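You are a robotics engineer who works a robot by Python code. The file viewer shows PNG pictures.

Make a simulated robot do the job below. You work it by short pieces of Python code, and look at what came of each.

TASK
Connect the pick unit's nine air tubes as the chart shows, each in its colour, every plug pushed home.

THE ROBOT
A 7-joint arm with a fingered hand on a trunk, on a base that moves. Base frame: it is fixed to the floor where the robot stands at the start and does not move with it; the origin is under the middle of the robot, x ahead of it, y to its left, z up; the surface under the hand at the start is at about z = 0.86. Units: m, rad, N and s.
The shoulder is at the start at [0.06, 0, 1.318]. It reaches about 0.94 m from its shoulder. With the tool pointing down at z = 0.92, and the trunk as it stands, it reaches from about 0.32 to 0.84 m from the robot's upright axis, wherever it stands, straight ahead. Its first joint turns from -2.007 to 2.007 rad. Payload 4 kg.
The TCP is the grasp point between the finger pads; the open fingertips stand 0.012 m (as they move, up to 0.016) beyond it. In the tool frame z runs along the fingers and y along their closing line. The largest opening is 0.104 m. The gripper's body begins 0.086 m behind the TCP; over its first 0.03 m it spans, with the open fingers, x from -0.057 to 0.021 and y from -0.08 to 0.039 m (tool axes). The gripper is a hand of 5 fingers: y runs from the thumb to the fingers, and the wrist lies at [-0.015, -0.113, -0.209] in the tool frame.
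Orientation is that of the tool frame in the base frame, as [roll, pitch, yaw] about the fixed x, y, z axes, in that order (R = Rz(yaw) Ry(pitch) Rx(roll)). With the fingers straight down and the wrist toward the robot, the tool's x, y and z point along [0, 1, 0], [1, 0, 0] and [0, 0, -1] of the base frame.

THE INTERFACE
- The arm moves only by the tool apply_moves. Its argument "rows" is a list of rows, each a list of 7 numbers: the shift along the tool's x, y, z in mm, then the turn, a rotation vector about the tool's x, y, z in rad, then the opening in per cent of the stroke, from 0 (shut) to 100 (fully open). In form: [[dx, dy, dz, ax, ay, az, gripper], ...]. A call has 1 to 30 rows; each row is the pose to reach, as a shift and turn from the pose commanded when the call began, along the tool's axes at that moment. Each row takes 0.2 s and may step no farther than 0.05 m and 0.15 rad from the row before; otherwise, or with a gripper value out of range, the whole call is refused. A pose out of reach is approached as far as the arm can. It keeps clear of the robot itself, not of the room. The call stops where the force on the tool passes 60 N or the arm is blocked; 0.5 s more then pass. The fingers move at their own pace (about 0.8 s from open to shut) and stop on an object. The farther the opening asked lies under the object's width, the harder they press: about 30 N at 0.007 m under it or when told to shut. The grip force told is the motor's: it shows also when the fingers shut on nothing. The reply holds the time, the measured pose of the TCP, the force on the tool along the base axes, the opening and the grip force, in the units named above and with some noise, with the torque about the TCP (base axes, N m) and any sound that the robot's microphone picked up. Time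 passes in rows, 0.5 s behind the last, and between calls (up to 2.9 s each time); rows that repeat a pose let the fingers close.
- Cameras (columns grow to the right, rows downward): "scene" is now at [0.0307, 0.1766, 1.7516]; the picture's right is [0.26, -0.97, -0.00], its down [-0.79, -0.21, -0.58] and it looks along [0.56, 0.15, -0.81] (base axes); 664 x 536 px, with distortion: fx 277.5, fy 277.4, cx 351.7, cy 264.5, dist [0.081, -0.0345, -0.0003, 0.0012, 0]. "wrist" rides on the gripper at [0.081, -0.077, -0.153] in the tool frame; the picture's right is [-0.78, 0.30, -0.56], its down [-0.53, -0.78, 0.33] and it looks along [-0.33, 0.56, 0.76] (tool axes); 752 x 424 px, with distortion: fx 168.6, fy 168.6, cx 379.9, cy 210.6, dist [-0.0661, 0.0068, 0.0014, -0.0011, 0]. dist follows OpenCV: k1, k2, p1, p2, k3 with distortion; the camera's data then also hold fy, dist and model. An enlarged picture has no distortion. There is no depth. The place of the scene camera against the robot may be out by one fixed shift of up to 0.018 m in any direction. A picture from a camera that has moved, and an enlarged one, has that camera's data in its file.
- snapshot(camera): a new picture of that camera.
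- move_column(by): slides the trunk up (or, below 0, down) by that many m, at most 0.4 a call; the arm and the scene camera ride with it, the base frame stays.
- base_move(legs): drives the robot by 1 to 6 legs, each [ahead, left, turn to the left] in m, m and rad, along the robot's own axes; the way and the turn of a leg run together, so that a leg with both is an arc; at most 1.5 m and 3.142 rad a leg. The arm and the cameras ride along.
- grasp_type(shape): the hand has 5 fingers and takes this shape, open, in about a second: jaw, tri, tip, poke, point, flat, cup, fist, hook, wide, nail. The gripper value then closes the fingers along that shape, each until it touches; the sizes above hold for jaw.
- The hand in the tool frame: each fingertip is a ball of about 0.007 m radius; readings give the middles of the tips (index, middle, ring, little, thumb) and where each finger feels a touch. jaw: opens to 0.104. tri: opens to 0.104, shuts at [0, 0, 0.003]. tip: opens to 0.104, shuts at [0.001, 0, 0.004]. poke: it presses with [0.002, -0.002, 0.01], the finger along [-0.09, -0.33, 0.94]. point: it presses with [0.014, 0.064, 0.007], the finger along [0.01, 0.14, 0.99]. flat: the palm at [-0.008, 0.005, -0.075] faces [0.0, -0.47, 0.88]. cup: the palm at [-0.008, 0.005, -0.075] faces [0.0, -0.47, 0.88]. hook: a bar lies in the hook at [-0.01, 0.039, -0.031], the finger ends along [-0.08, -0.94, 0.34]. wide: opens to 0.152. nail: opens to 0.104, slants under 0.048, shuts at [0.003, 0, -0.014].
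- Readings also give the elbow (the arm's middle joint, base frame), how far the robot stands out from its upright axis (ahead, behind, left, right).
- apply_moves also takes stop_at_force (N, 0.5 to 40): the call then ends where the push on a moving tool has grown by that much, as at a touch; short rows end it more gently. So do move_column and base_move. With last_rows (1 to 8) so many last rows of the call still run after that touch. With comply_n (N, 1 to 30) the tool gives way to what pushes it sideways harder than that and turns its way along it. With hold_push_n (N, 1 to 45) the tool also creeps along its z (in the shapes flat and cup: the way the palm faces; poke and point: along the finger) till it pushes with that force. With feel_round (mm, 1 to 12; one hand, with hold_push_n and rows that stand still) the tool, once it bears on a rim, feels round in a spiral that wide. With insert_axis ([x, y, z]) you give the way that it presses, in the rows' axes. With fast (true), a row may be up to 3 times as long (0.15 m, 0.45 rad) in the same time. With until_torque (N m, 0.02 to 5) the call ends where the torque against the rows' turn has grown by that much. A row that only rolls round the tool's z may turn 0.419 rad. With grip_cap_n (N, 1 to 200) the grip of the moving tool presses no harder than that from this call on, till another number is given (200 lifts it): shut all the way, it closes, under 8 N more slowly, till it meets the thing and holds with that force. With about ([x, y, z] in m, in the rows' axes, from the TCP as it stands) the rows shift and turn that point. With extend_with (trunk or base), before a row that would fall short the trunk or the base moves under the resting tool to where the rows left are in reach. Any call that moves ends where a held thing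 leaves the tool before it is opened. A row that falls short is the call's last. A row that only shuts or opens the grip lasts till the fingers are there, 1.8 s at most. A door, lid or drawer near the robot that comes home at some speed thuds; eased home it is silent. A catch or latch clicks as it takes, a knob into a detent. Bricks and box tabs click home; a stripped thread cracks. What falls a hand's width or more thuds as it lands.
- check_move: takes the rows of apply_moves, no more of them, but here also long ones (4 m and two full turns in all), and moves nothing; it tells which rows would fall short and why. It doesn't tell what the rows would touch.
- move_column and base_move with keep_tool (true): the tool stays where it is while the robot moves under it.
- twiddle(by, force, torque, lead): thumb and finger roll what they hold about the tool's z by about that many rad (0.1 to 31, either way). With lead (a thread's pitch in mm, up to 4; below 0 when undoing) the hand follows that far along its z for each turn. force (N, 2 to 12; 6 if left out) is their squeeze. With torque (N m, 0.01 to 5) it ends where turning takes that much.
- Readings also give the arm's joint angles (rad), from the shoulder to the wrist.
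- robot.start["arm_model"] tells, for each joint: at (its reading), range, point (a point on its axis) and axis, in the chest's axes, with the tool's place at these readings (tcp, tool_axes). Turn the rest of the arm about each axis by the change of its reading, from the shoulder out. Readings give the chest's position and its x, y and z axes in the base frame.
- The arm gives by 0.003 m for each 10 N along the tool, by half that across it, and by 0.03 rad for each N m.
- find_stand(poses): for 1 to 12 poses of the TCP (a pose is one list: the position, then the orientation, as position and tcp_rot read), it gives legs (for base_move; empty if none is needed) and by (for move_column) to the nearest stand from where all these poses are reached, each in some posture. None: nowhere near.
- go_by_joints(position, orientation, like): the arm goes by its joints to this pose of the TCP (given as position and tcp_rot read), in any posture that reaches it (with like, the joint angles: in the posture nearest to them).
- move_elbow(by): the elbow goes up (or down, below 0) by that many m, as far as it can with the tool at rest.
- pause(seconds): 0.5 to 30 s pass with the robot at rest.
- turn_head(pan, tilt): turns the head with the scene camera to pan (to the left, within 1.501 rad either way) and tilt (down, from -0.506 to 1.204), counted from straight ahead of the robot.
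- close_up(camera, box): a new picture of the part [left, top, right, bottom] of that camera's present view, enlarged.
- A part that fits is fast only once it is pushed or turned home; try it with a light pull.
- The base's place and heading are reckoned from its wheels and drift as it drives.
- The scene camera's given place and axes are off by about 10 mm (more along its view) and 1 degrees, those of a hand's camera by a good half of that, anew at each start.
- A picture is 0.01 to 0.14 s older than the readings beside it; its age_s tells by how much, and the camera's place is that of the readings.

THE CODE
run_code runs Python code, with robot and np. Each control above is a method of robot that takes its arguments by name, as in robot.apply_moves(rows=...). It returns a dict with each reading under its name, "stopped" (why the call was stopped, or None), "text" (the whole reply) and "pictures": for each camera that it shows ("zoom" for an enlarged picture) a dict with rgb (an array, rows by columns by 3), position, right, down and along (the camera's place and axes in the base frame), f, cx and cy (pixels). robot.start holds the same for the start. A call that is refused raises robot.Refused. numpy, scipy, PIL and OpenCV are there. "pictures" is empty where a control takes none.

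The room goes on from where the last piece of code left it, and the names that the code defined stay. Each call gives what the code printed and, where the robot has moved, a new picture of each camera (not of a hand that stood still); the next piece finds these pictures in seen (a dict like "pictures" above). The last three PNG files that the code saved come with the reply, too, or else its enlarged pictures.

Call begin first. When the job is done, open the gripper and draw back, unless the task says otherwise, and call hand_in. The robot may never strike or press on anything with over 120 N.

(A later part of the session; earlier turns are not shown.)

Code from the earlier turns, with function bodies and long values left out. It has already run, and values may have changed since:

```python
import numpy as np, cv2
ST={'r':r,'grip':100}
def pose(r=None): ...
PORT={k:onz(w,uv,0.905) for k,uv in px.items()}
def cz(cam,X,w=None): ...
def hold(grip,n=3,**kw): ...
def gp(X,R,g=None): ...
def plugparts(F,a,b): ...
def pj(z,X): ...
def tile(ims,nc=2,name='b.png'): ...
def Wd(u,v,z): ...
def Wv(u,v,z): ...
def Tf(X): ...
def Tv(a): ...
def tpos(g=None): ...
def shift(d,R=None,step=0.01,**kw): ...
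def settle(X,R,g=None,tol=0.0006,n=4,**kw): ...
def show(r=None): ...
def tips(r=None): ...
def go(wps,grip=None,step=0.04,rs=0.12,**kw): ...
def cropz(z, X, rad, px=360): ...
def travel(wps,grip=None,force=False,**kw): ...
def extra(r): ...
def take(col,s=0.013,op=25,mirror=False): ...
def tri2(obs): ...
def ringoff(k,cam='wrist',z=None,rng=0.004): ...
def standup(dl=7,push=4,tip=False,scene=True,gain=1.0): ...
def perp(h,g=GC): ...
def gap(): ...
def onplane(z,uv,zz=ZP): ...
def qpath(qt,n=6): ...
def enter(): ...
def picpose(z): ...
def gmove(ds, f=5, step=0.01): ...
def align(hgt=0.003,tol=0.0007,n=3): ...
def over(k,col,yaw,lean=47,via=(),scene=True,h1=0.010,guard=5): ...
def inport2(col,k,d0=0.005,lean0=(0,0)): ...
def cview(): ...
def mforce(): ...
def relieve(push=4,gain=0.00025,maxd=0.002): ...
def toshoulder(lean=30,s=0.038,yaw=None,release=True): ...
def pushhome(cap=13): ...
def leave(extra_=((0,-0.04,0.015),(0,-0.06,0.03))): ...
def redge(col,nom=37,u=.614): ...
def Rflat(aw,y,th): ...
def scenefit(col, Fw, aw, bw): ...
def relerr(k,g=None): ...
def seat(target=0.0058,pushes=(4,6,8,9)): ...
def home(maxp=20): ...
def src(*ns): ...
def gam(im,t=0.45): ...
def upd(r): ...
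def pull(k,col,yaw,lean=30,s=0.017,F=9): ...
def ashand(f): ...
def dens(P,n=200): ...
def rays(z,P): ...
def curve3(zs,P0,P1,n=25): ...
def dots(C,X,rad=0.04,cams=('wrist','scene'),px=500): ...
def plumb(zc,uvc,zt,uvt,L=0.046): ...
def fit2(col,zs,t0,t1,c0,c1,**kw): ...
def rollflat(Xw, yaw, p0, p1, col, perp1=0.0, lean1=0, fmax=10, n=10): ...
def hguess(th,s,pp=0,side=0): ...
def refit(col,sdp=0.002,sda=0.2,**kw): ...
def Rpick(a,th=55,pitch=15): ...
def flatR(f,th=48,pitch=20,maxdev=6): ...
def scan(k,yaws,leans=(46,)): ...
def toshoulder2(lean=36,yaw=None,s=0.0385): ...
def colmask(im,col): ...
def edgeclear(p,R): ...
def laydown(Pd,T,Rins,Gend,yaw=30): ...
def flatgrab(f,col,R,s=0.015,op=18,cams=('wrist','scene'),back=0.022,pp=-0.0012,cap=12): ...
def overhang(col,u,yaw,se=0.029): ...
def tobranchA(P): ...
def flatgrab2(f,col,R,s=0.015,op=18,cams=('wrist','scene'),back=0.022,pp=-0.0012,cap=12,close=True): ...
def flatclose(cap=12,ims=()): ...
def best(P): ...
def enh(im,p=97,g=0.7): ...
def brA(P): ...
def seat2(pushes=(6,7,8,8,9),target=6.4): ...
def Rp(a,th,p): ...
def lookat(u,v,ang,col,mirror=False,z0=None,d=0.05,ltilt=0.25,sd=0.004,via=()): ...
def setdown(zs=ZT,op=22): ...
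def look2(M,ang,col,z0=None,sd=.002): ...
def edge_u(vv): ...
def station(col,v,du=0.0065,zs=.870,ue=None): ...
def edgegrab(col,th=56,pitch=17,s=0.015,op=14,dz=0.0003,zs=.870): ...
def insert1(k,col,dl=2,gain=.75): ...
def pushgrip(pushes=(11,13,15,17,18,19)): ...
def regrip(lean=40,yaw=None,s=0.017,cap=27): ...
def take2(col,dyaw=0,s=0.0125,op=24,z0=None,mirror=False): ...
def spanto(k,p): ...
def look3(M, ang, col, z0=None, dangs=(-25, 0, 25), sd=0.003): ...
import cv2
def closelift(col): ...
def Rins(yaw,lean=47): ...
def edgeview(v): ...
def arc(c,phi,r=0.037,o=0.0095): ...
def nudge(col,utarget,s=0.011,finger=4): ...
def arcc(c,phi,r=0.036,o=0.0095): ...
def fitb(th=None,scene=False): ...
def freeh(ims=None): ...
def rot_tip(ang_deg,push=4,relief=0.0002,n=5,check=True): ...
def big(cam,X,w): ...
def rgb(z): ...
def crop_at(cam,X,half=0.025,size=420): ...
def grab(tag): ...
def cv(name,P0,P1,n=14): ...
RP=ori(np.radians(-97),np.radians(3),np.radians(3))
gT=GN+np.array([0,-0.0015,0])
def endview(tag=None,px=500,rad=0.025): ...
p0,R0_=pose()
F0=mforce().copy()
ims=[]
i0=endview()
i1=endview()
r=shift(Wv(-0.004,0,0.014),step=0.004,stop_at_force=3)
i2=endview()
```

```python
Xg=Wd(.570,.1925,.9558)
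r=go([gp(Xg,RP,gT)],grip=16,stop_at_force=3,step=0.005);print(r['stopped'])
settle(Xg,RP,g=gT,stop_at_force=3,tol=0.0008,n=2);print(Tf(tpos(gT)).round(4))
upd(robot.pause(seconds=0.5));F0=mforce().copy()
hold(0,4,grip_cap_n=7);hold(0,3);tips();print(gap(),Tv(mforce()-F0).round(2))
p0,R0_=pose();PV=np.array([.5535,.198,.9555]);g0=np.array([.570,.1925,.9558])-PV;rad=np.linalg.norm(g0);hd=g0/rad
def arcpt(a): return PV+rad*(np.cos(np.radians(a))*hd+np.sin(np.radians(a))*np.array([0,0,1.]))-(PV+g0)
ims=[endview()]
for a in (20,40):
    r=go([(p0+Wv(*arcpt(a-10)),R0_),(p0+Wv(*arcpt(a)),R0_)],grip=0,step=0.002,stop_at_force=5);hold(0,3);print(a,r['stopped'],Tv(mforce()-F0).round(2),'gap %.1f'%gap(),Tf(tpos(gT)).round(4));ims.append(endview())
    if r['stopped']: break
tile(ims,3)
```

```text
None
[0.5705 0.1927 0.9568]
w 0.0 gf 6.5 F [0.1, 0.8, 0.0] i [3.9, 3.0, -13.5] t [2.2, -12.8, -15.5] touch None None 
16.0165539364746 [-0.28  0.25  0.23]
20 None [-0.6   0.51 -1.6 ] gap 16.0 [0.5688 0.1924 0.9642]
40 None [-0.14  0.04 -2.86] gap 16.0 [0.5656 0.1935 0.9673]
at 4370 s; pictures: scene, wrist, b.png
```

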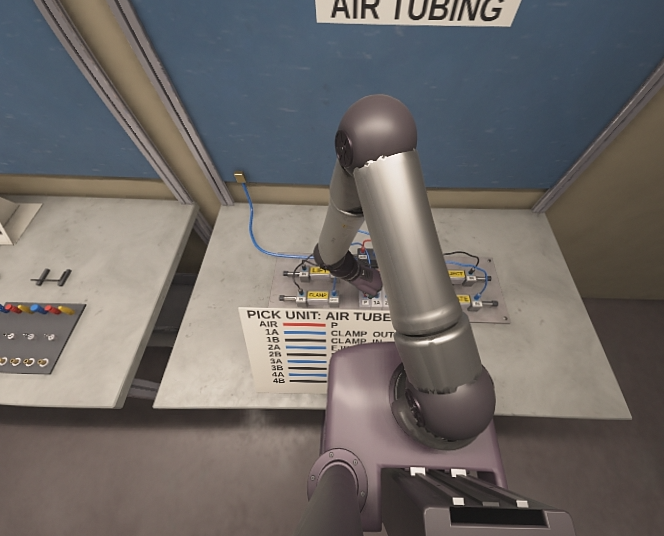

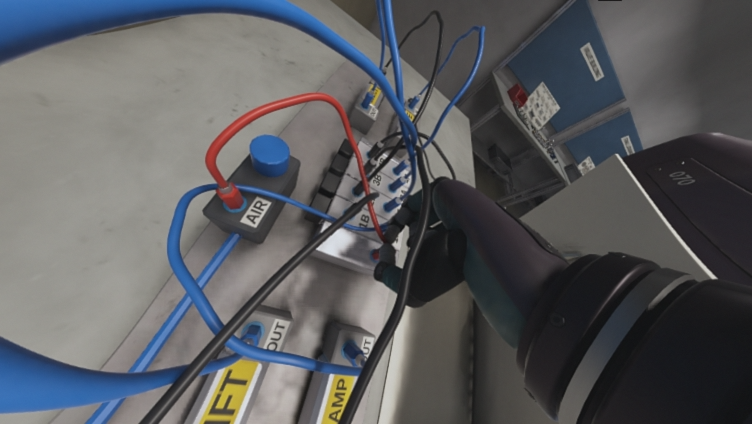

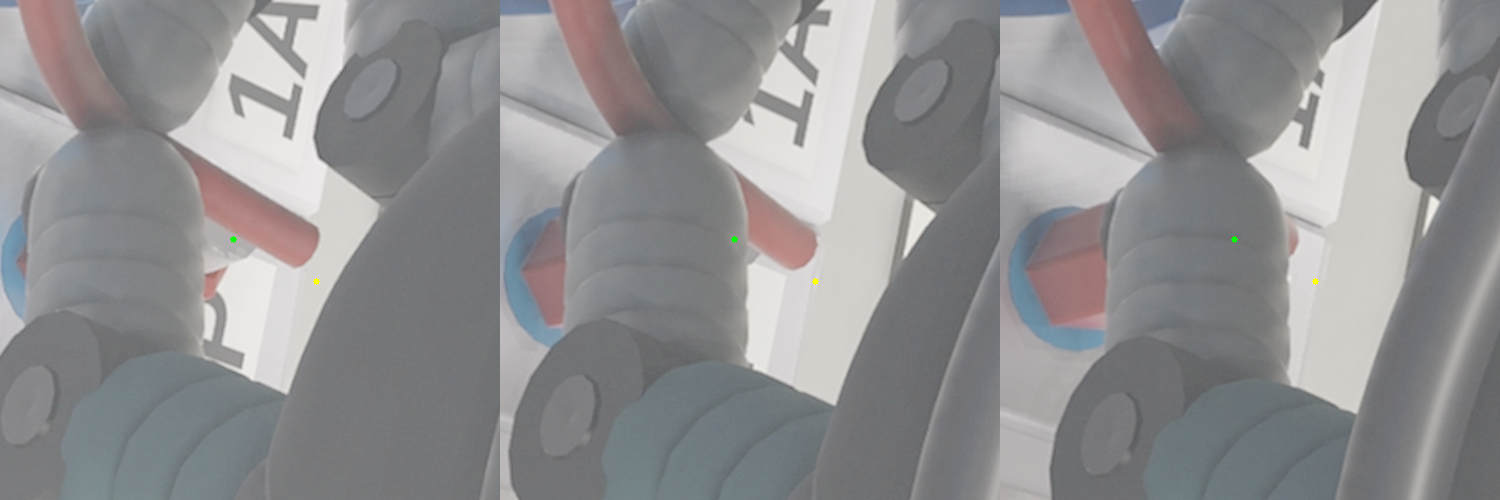

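```python
ims=[]
for a in (55,70,85):
    r=go([(p0+Wv(*arcpt(a-7)),R0_),(p0+Wv(*arcpt(a)),R0_)],grip=0,step=0.002,stop_at_force=5);hold(0,3);print(a,r['stopped'],extra(r),Tv(mforce()-F0).round(2),'gap %.1f'%gap(),Tf(tpos(gT)).round(4),ST['r']['wrist_torque']);ims.append(endview())
    if r['stopped'] or np.linalg.norm(mforce()-F0)>7: break
tile(ims,3)
```

```text
55 None [] [-0.28 -0.56 -3.4 ] gap 14.9 [0.5626 0.1974 0.9721] [-0.01, -0.02, 0.01]
70 None [] [ 0.18 -0.49 -3.3 ] gap 14.9 [0.559  0.1969 0.973 ] [0.01, 0.0, 0.02]
85 None [] [ 1.15 -0.71 -1.74] gap 13.0 [0.5532 0.2007 0.9732] [0.02, 0.01, 0.0]
at 4376 s; pictures: scene, wrist, b.png
```

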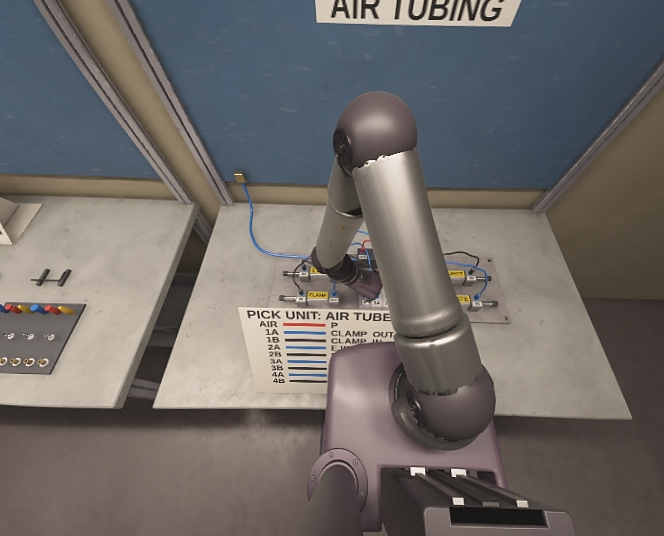

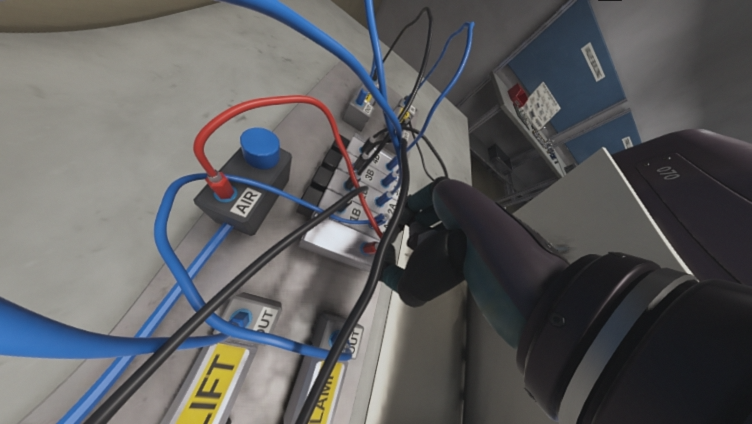

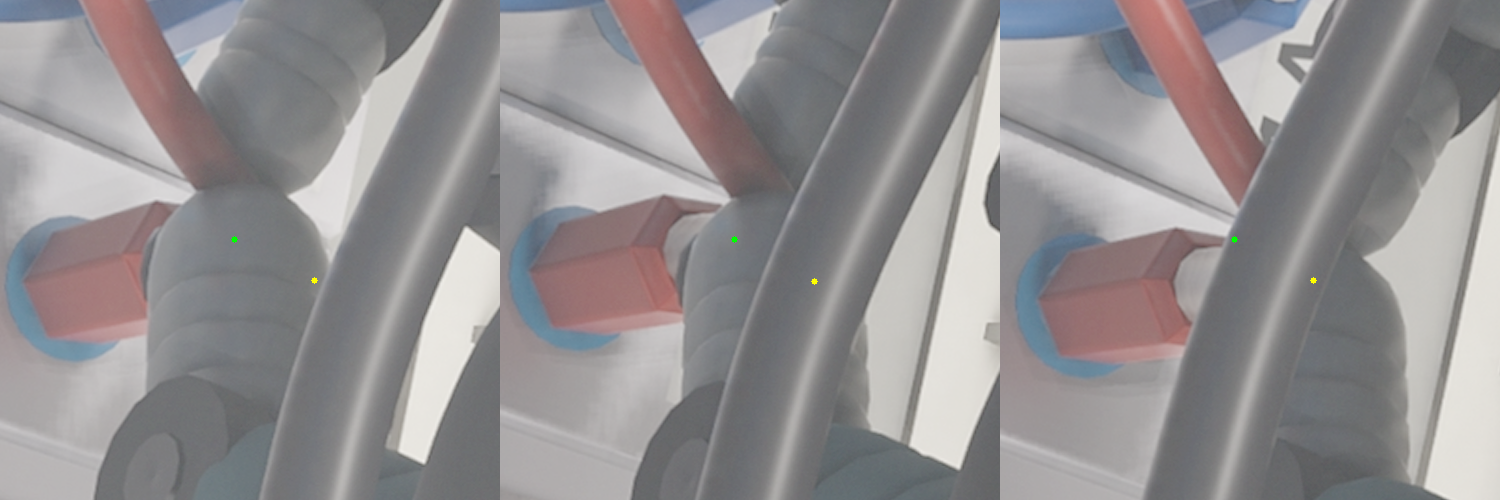

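```python
hold(18,5);print(Tv(mforce()-F0).round(2))
r=shift(Wv(0.010,0,0.010),step=0.004,stop_at_force=3);upd(robot.pause(seconds=0.6));print(r['stopped'],Tv(mforce()-F0).round(2));i1=endview()
r=shift(Wv(0.006,0,0.012),step=0.004,stop_at_force=3);upd(robot.pause(seconds=0.6));print(r['stopped'],Tv(mforce()-F0).round(2));i2=endview()
tile([i1,i2],2)
```

```text
[ 0.56  0.14 -0.39]
None [0.34 0.15 0.02]
None [ 0.16 -0.18  0.18]
at 4381 s; pictures: scene, wrist, b.png
```

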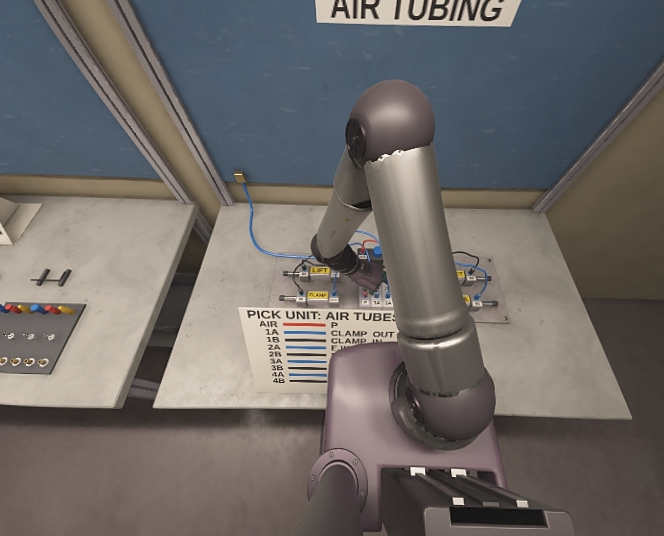

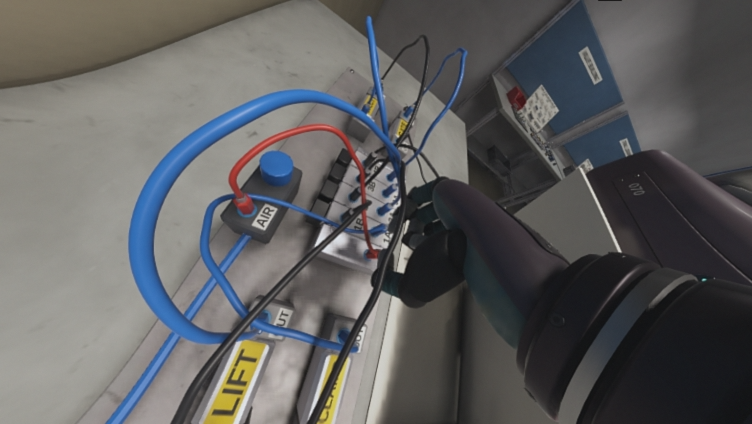

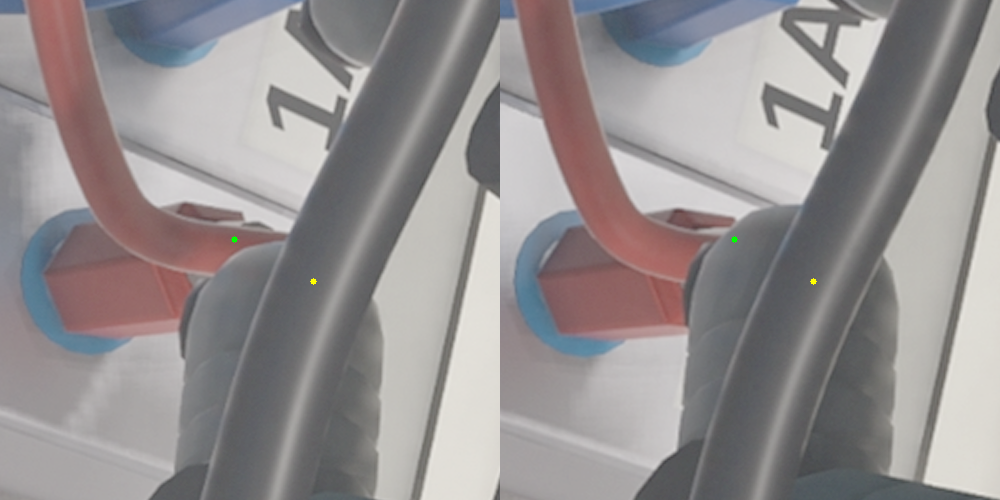

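```python
ims=[];V2=[]
for X_ in ((.565,.205,1.05),(.565,.22,1.12),(.60,.28,1.15)):
    r=go([gp(Wd(*X_),RP)],grip=18,stop_at_force=3,step=0.012);print(r['stopped']);upd(robot.pause(seconds=0.5))
    if r['stopped']: break
    z=cz('wrist',PORT['P']+[0,0,0.036]);V2.append(z);ims.append(gam(cropz(z,PORT['P']+[0,0,0.036],0.025,px=450)['rgb'],0.7))
z=cz('scene',PORT['P']+[0,0,0.036]);V2.append(z);ims.append(gam(cropz(z,PORT['P']+[0,0,0.036],0.025,px=450)['rgb'],0.7))
tile(ims,2);show()
```

```text
None
None
None
G [0.5985 0.2795 1.1507] F [0.1, -0.3, 0.0] elbow [0.427 0.183 1.589] arm-chart 0.209 q [-0.403, 0.611, 0.374, 1.772, 2.512, -1.335, -0.344]
at 4392 s; pictures: scene, wrist, b.png
```

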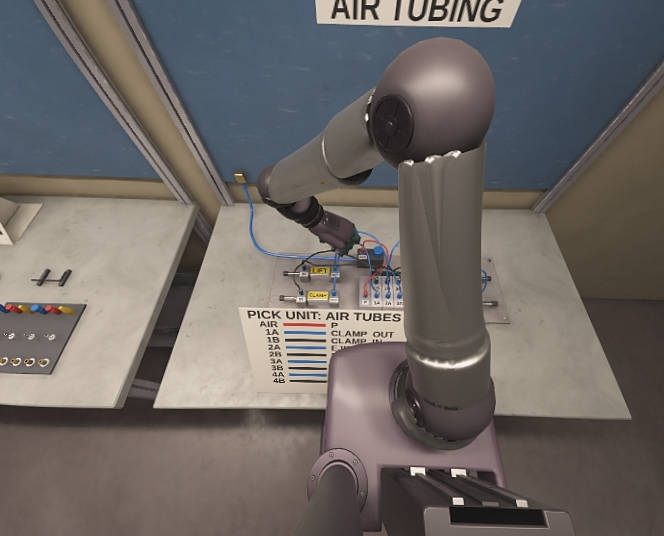

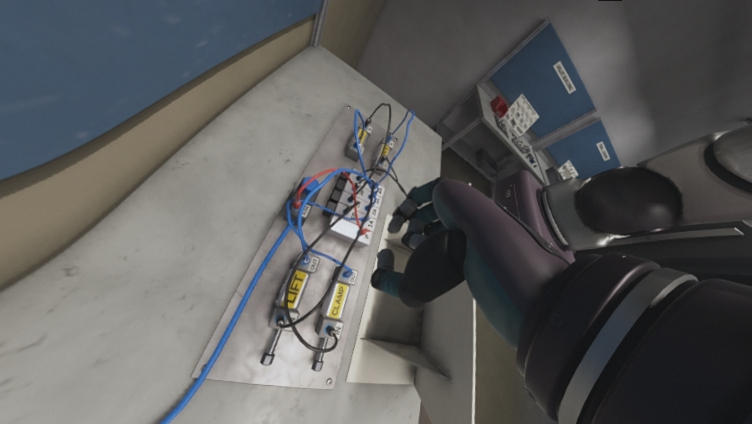

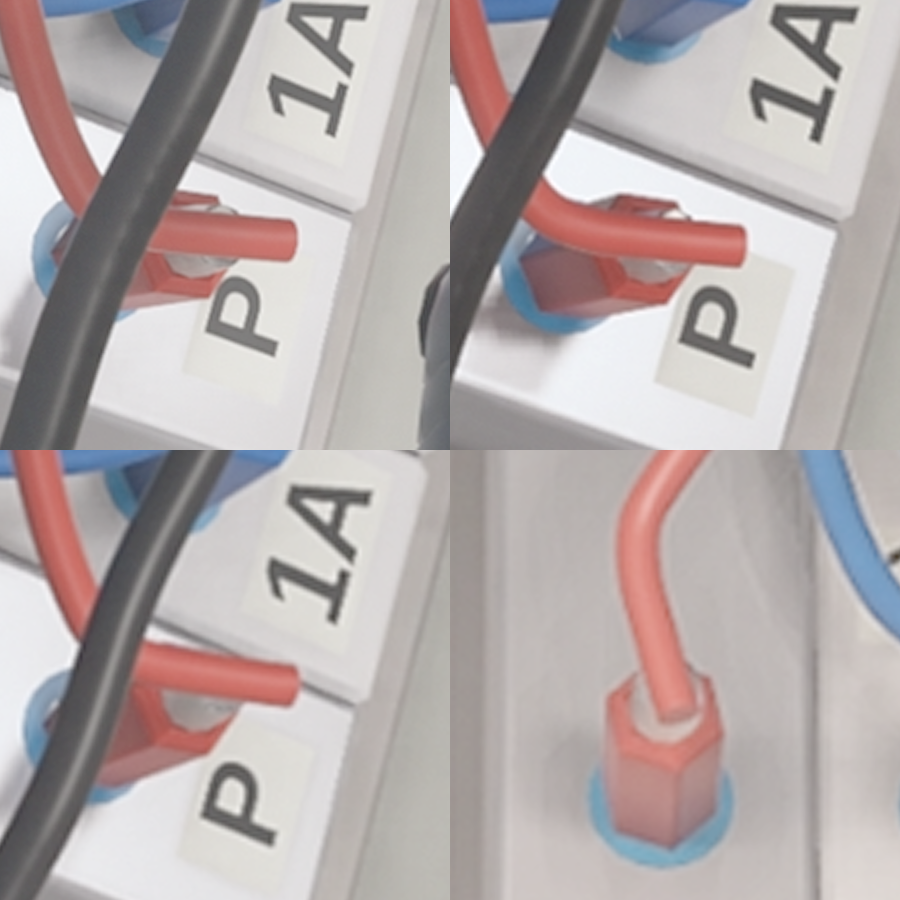

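```python
Cc=Wd(.575,.19,.956)
zA=cropz(cz('wrist',Cc),Cc,0.045,px=700);zB=cropz(cz('scene',Cc),Cc,0.045,px=700)
tile([gam(zA['rgb'],0.8),gam(zB['rgb'],0.8)],2)
```

```text
at 4392 s; pictures: b.png
```

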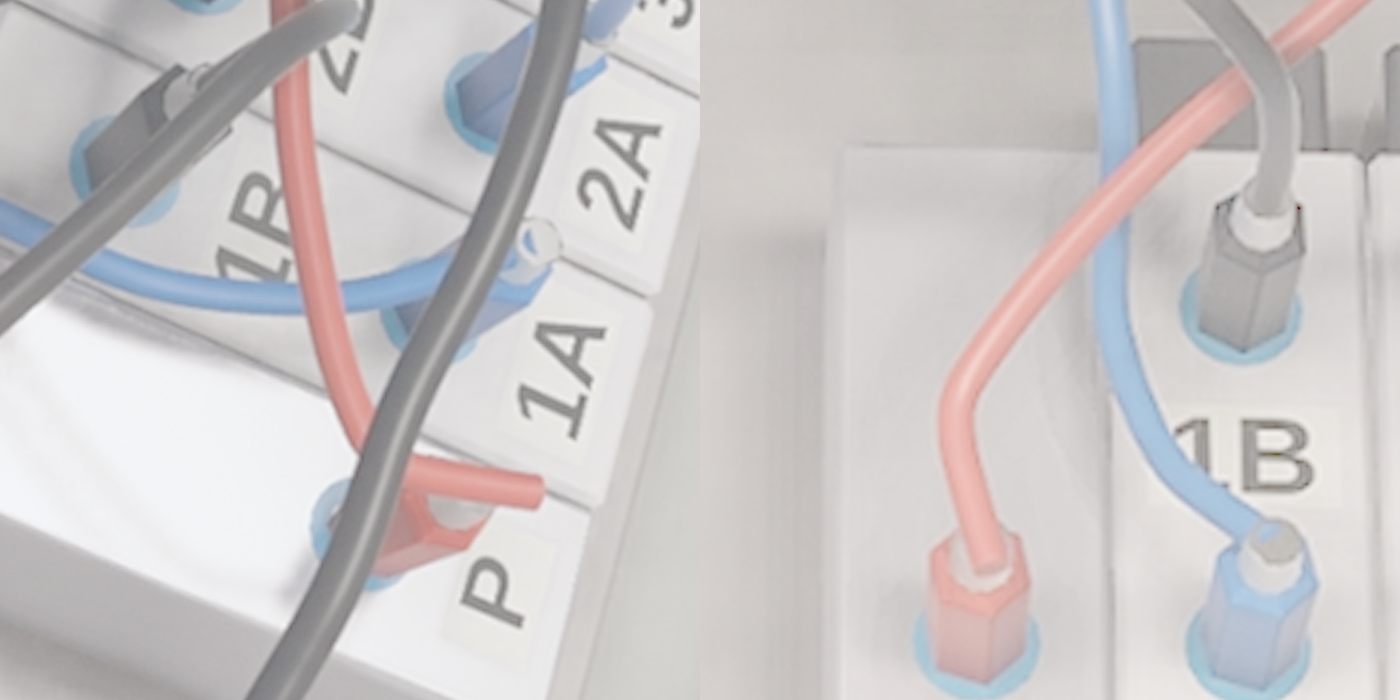

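```python
Xr,D=curve3([zA,zB],[(543,491),(480,484),(420,471),(380,452),(350,410),(326,330),(308,230),(293,130),(288,20)],[(291,568),(273,510),(256,440),(258,400),(290,345),(350,270),(420,190),(490,120),(570,58),(650,3)],n=16)
s=np.r_[0,np.cumsum(np.linalg.norm(np.diff(Xr,axis=0),axis=1))]
print(np.c_[Xr.round(4),(D*1000).round(1),(s*1000).round(0)])
print('ring P',Tf(tri2([(zA,(365,535)),(zB,(278,645))])).round(4),Tf(PORT['P']).round(4))
print('collar A1',Tf(tri2([(zA,(540,240)),(zB,(575,543))])).round(4))
```

```text
[[ 0.5456  0.1987  0.9599  0.1     0.    ]
 [ 0.551   0.2002  0.9592  0.      6.    ]
 [ 0.5565  0.2016  0.959   0.     11.    ]
 [ 0.5617  0.2023  0.9581  0.     17.    ]
 [ 0.567   0.2019  0.9573  0.1    22.    ]
 [ 0.5718  0.1997  0.9578  0.     27.    ]
 [ 0.5759  0.1965  0.9594  0.1    33.    ]
 [ 0.5796  0.1933  0.9619  0.     38.    ]
 [ 0.583   0.19    0.9646  0.1    44.    ]
 [ 0.5864  0.1865  0.9675  0.1    49.    ]
 [ 0.5896  0.1832  0.9701  0.     55.    ]
 [ 0.5927  0.1797  0.9728  0.1    60.    ]
 [ 0.5957  0.1762  0.9752  0.1    65.    ]
 [ 0.5984  0.1727  0.9775  0.     70.    ]
 [ 0.601   0.1689  0.9798  0.1    75.    ]
 [ 0.6032  0.1651  0.9822  0.     80.    ]]
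ring P [0.5516 0.1967 0.9141] [0.551  0.1977 0.9155]
collar A1 [0.5516 0.1606 0.9495]
at 4392 s; pictures: none, as the robot has not moved
```

```python
zs4=[cropz(z,PORT['P']+[0,0,0.036],0.025,px=450) for z in V2]
ring=[(80,258),(103,276),(75,288),(210,355)];endp=[(294,240),(293,246),(298,234),(230,264)]
obs=[]
for z,r_,e_ in zip(zs4,ring,endp):
    o=pj(z,PORT['P'][None])[0]-r_;print(o.round(1),'collar',(pj(z,(PORT['P']+[0,0,0.035])[None])[0]-o).round(0));obs.append((z,np.array(e_)+o))
for ks in ((0,3),(1,3),(2,3),(0,2),(0,1,2,3)):
    print(ks,((Tf(tri2([obs[k] for k in ks]))-Tf(PORT['P']))*1000).round(1))
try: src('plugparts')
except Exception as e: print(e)
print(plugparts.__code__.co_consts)
```

```text
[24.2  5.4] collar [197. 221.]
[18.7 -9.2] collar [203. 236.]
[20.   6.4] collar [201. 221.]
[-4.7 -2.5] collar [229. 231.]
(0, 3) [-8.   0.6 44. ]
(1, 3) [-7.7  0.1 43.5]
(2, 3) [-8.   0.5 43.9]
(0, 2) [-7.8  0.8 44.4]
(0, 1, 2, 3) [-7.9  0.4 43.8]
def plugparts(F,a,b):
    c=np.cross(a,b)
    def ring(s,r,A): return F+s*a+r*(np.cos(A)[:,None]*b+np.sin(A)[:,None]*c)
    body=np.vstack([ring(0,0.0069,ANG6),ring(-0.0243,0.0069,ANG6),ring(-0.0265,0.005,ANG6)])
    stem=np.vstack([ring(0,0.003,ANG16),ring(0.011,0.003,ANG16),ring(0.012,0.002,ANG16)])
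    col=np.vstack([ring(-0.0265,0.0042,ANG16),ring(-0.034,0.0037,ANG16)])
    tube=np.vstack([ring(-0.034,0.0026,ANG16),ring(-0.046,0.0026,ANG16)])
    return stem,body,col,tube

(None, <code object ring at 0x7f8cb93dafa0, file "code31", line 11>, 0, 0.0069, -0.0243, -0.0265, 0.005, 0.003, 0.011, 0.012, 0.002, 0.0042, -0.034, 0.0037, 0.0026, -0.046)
at 4392 s; pictures: none, as the robot has not moved
```

```python
travel([gp(Wd(.557,.204,1.12),RP)],grip=18,stop_at_force=4,step=0.02)
for X_ in ((.557,.203,1.04),(.560,.202,.99),(.566,.2015,.974)):
    r=go([gp(Wd(*X_),RP,gT)],grip=17,stop_at_force=3,step=0.01);print(r['stopped'])
    if r['stopped']: break
upd(robot.pause(seconds=0.5));show()
z=cz('wrist',PORT['P']+[0,0,0.036]);zc=cropz(z,PORT['P']+[0,0,0.036],0.03,px=700);im=gam(zc['rgb'],0.6).copy()
for x in list(Xr[:8])+[Tf(PORT['P'])]:
    uv=pj(zc,Wd(*x)[None])[0];cv2.circle(im,(int(uv[0]),int(uv[1])),3,(255,255,0),-1)
tile([im],1)
```

```text
None
None
None
G [0.5675 0.2009 0.9734] F [-0.4, -0.2, 0.1] elbow [0.502 0.22  1.509] arm-chart 0.069 q [-0.412, 0.941, 0.19, 1.962, 2.239, -0.864, -0.068]
at 4404 s; pictures: scene, wrist, b.png
```

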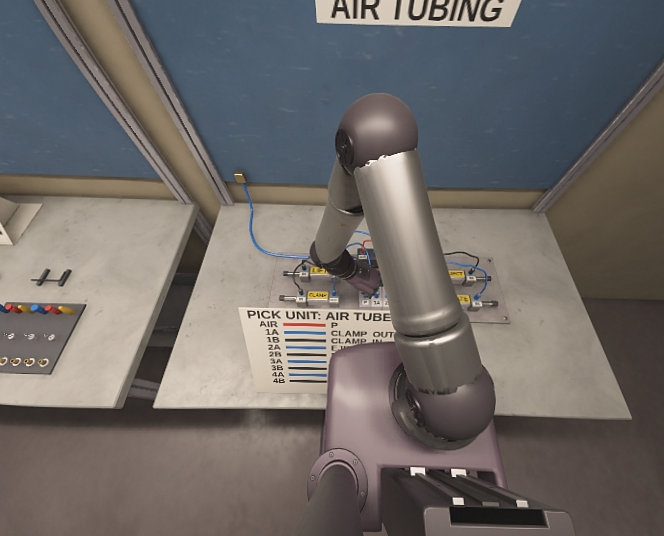

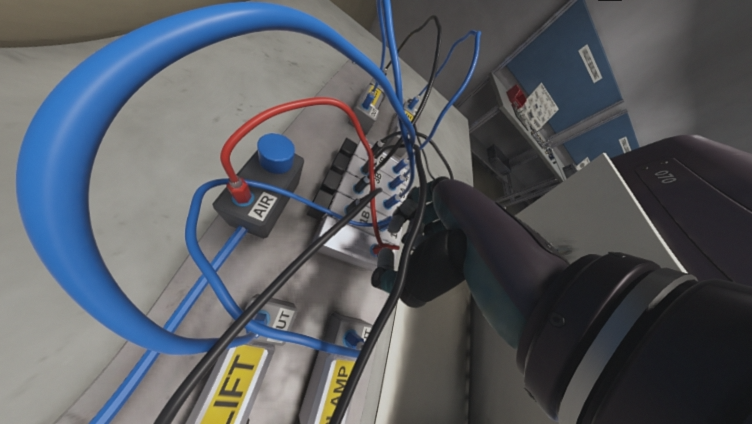

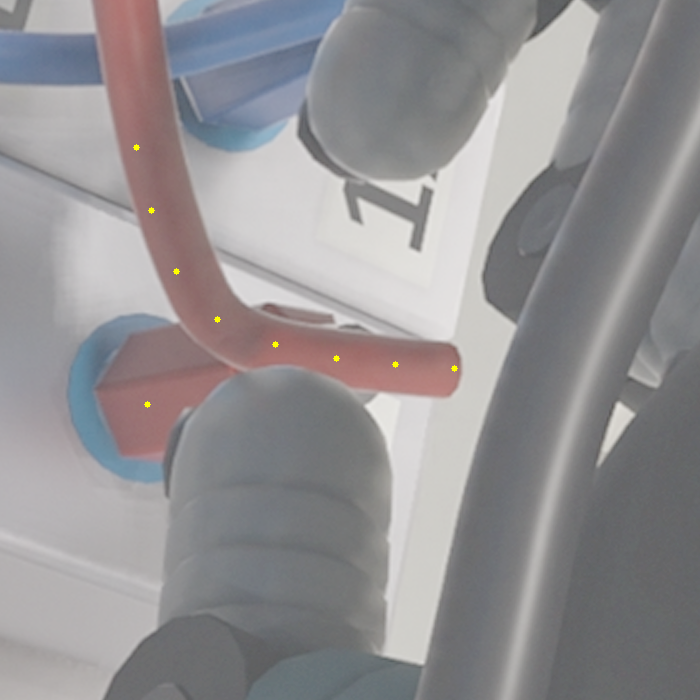

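```python
Xg=Wd(.575,.197,.9535)
r=go([gp(Wd(.575,.197,.972),RP,gT),gp(Xg,RP,gT)],grip=17,stop_at_force=3,step=0.005);print(r['stopped'])
settle(Xg,RP,g=gT,stop_at_force=3,tol=0.0008,n=2);print(Tf(tpos(gT)).round(4))
upd(robot.pause(seconds=0.6));F0=mforce().copy();ims=[endview(rad=0.03)]
hold(0,4,grip_cap_n=12);hold(0,3);tips();print(gap(),Tv(mforce()-F0).round(2));ims.append(endview(rad=0.03))
p0,R0_=pose()
r=go([(p0+Wv(-0.001,0,0.008),R0_)],grip=0,step=0.002,stop_at_force=4);hold(0,3);print(r['stopped'],Tv(mforce()-F0).round(2),'gap %.1f'%gap(),Tf(tpos(gT)).round(4));ims.append(endview(rad=0.03))
tile(ims,3)
```

```text
None
[0.5753 0.1964 0.9532]
w 0.0001 gf 12.4 F [0.4, 0.7, 0.7] i [4.5, 0.7, -14.3] t [2.9, -6.7, -15.5] touch None None 
7.665507158694721 [0.75 0.34 0.03]
None [-0.37  0.63 -0.61] gap 7.7 [0.575  0.1972 0.9603]
at 4412 s; pictures: scene, wrist, b.png
```

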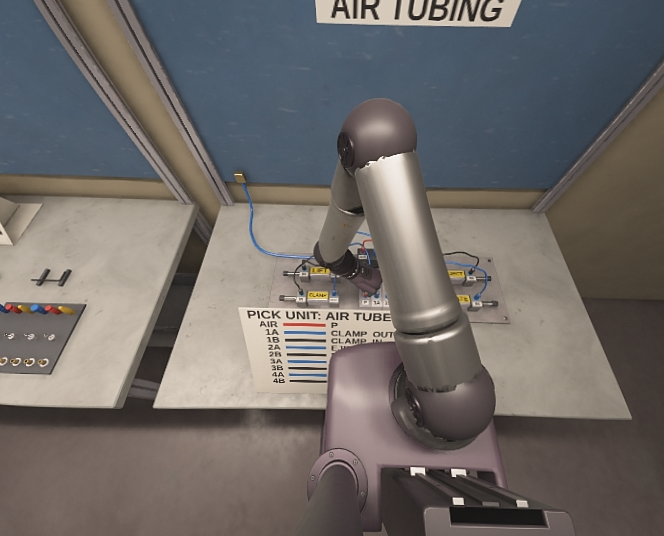

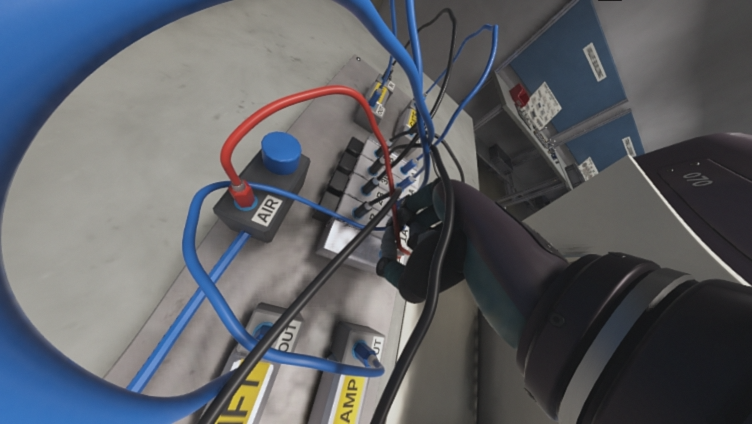

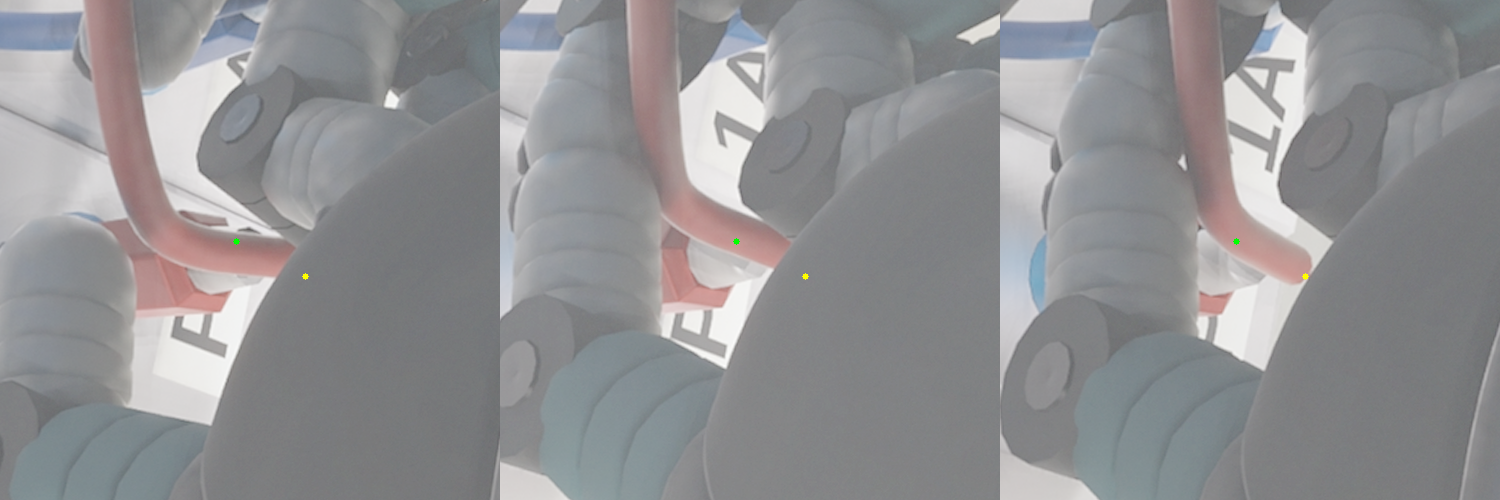

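```python
ims=[]
def lift(ds,lim=4.5):
    for d in ds:
        r=go([(p0+Wv(*(np.array(d)/1000)),R0_)],grip=0,step=0.002,stop_at_force=3.5);hold(0,3);f=mforce()-F0
        print(d,r['stopped'],extra(r),Tv(f).round(2),'gap %.1f'%gap(),Tf(tpos(gT)).round(4));ims.append(endview(rad=0.03))
        if r['stopped'] or np.linalg.norm(f)>lim: break
lift([(-2,0,13),(-4,0,18),(-7,0,22)])
tile(ims,3)
```

```text
(-2, 0, 13) None [] [-0.44  0.22 -1.19] gap 7.7 [0.5734 0.1978 0.9656]
(-4, 0, 18) None [] [-1.36  0.38 -2.24] gap 7.7 [0.5696 0.1985 0.9715]
(-7, 0, 22) None [] [-0.79  0.4  -4.44] gap 7.7 [0.5667 0.1985 0.9754]
at 4418 s; pictures: scene, wrist, b.png
```

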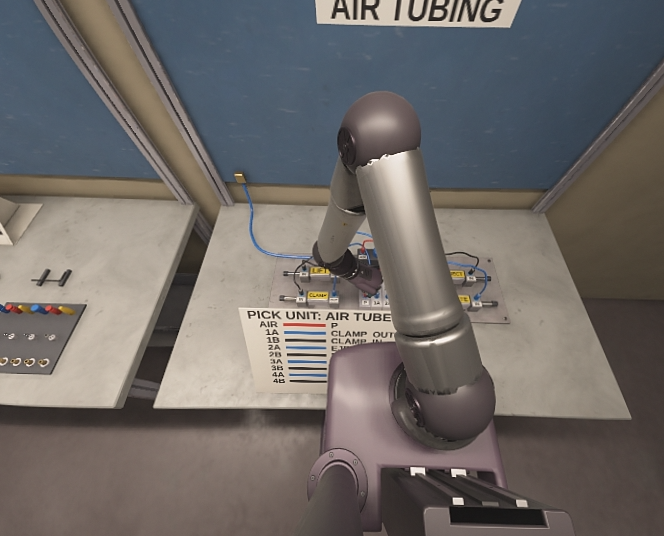

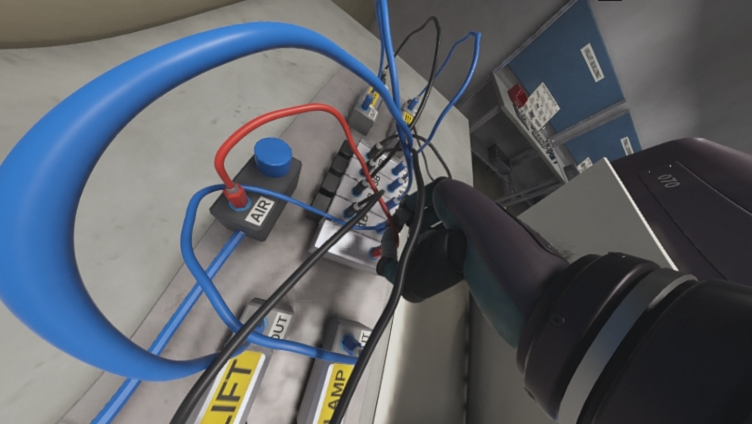

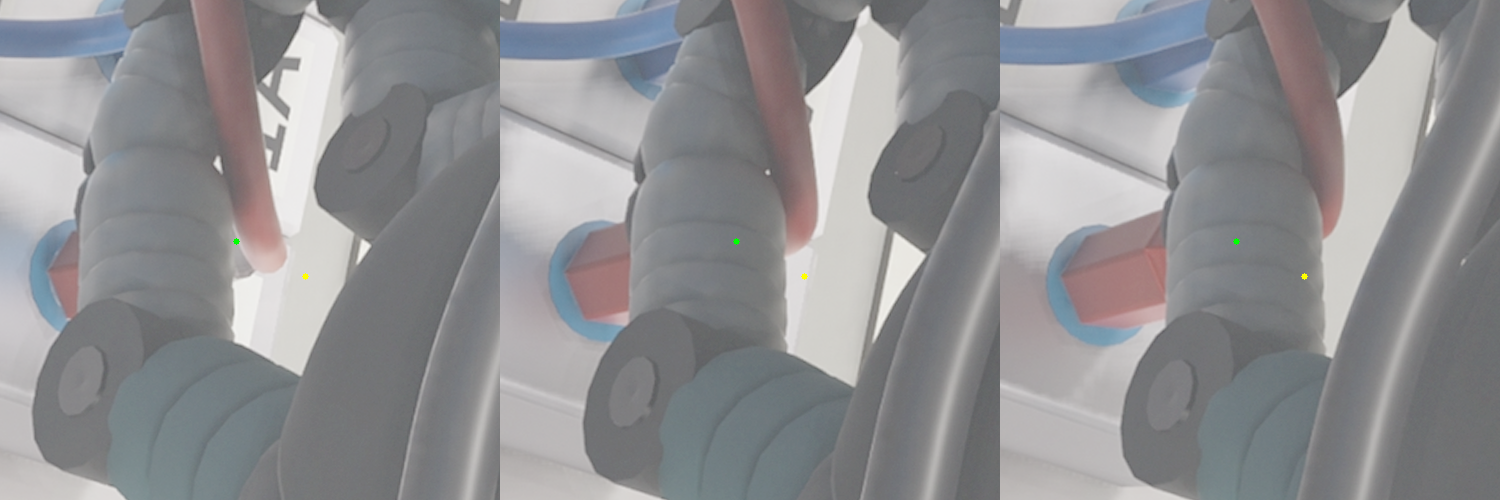

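```python
ims=[]
lift([(-11,0,22),(-15,0,23),(-19,0,23)],lim=6.5)
tile(ims,3)
```

```text
(-11, 0, 22) None [] [-0.46  0.42 -4.35] gap 7.7 [0.5635 0.1972 0.9759]
(-15, 0, 23) None [] [-0.02  0.34 -3.22] gap 7.7 [0.5601 0.1982 0.9768]
(-19, 0, 23) None [] [ 0.19  0.55 -4.13] gap 7.7 [0.556  0.1978 0.9758]
at 4423 s; pictures: scene, wrist, b.png
```

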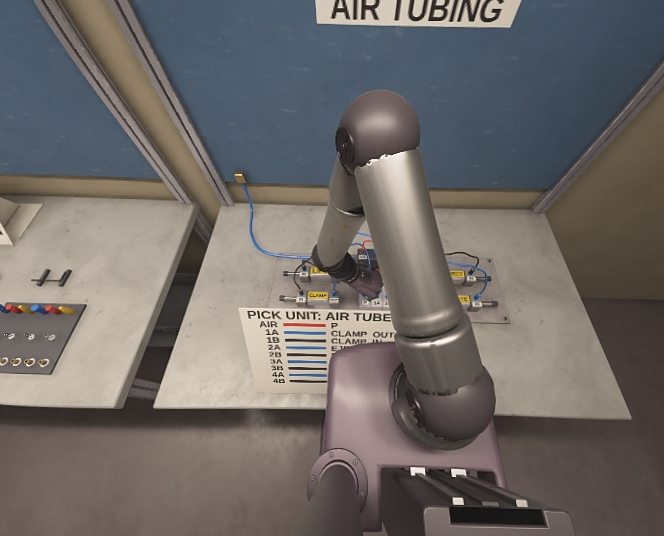

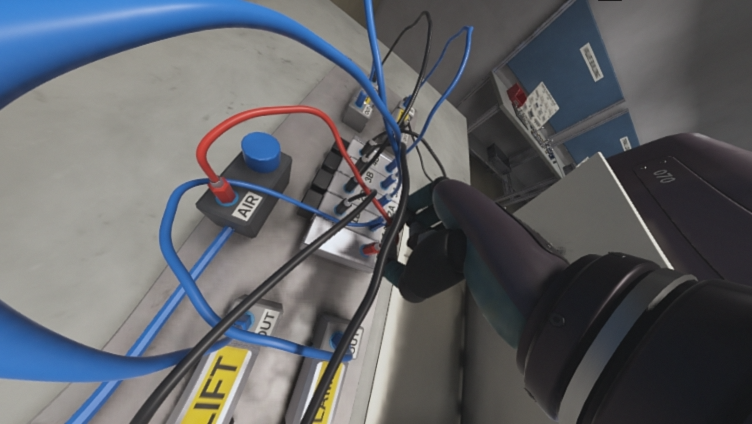

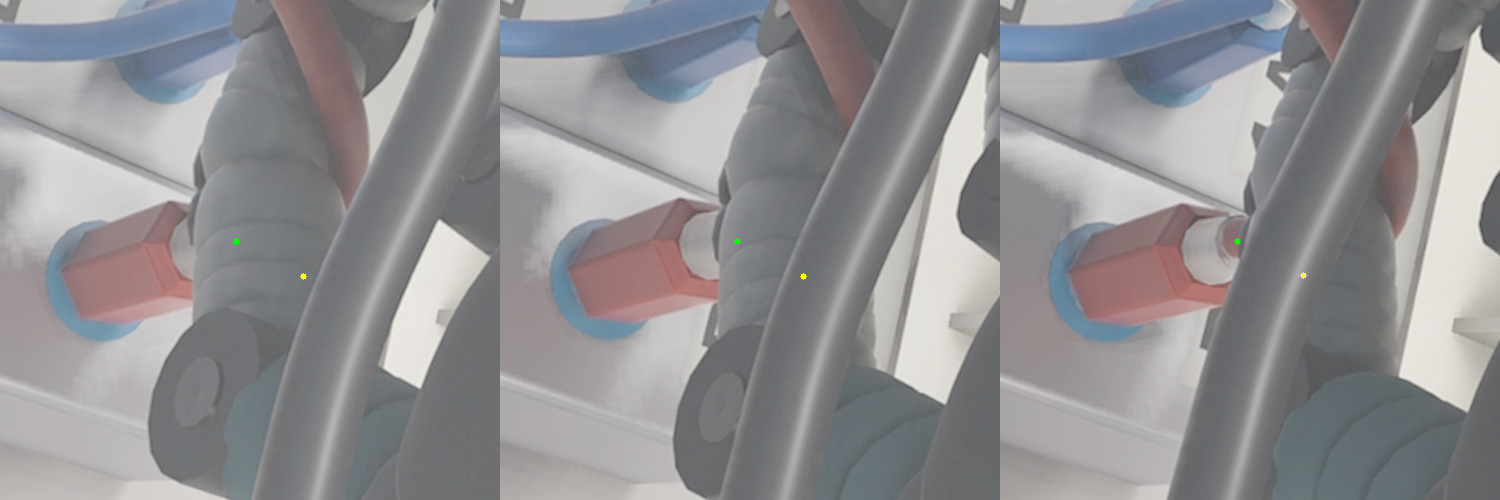

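```python
upd(robot.pause(seconds=3));print(Tv(mforce()-F0).round(2))
ims=[]
lift([(-20,0,20),(-20,0,17)],lim=6.5)
hold(18,6);print(Tv(mforce()-F0).round(2));ims.append(endview(rad=0.03))
tile(ims,3)
```

```text
[ 0.32  0.73 -4.19]
(-20, 0, 20) None [] [ 0.01  0.04 -0.29] gap 8.2 [0.5551 0.1965 0.9747]
(-20, 0, 17) None [] [0.02 0.52 0.44] gap 8.1 [0.554  0.1982 0.9711]
[-0.28  0.43 -0.15]
at 4431 s; pictures: scene, wrist, b.png
```

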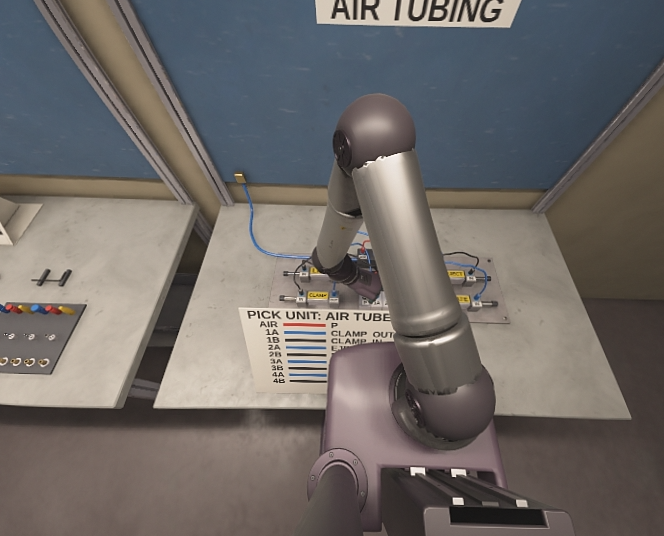

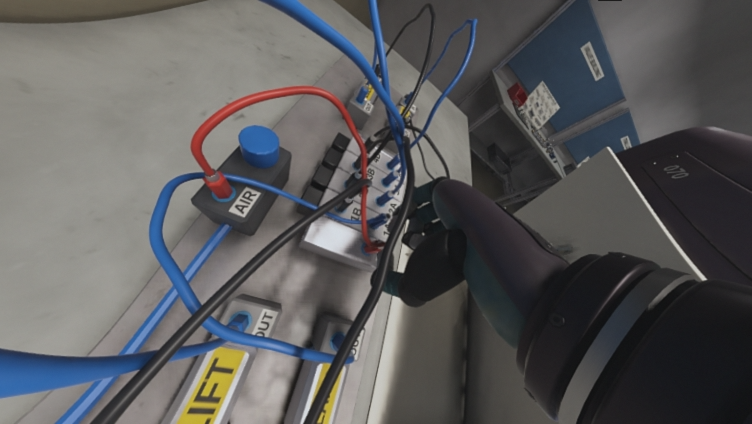

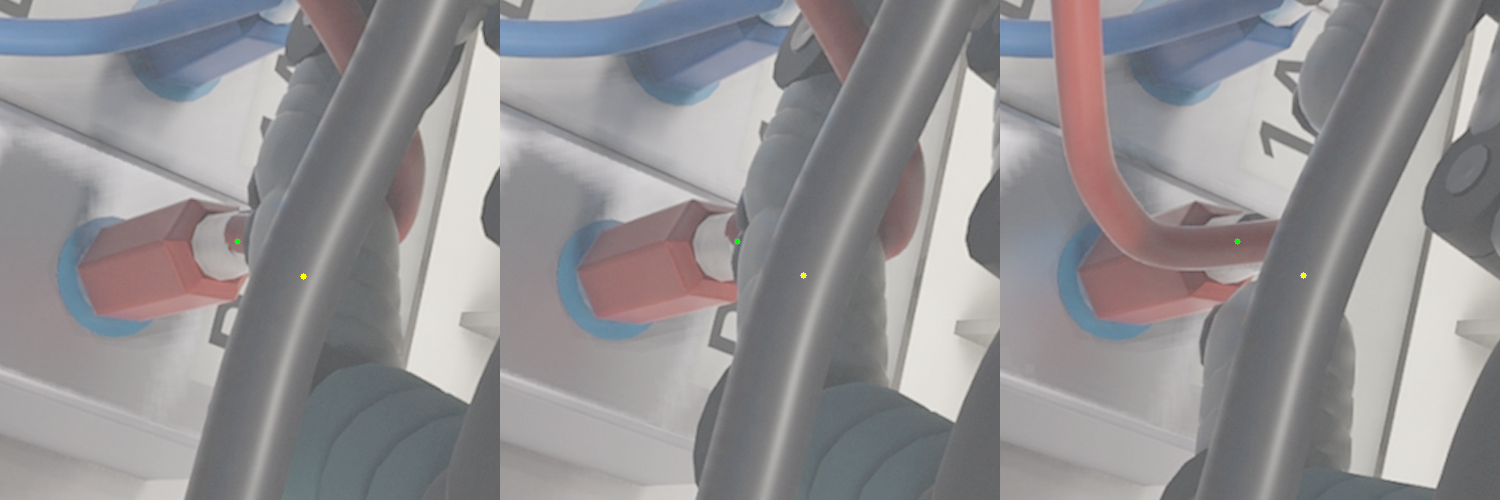

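```python
def overview():
    global V2
    ims=[];V2=[]
    for X_ in ((.556,.200,1.00),(.556,.205,1.05),(.565,.22,1.12),(.60,.28,1.15)):
        r=go([gp(Wd(*X_),RP)],grip=18,stop_at_force=3,step=0.012);upd(robot.pause(seconds=0.5))
        if r['stopped']: print(r['stopped']);break
        if X_[2]>1.01:
            z=cz('wrist',PORT['P']+[0,0,0.036]);V2.append(z);ims.append(gam(cropz(z,PORT['P']+[0,0,0.04],0.032,px=450)['rgb'],0.8))
    z=cz('scene',PORT['P']+[0,0,0.036]);V2.append(z);ims.append(gam(cropz(z,PORT['P']+[0,0,0.04],0.032,px=450)['rgb'],0.8))
    tile(ims,2);show()
overview()
```

```text
G [0.6003 0.2764 1.1508] F [0.2, 1.0, 0.2] elbow [0.427 0.183 1.589] arm-chart 0.210 q [-0.391, 0.613, 0.375, 1.77, 2.512, -1.332, -0.353]
at 4444 s; pictures: scene, wrist, b.png
```

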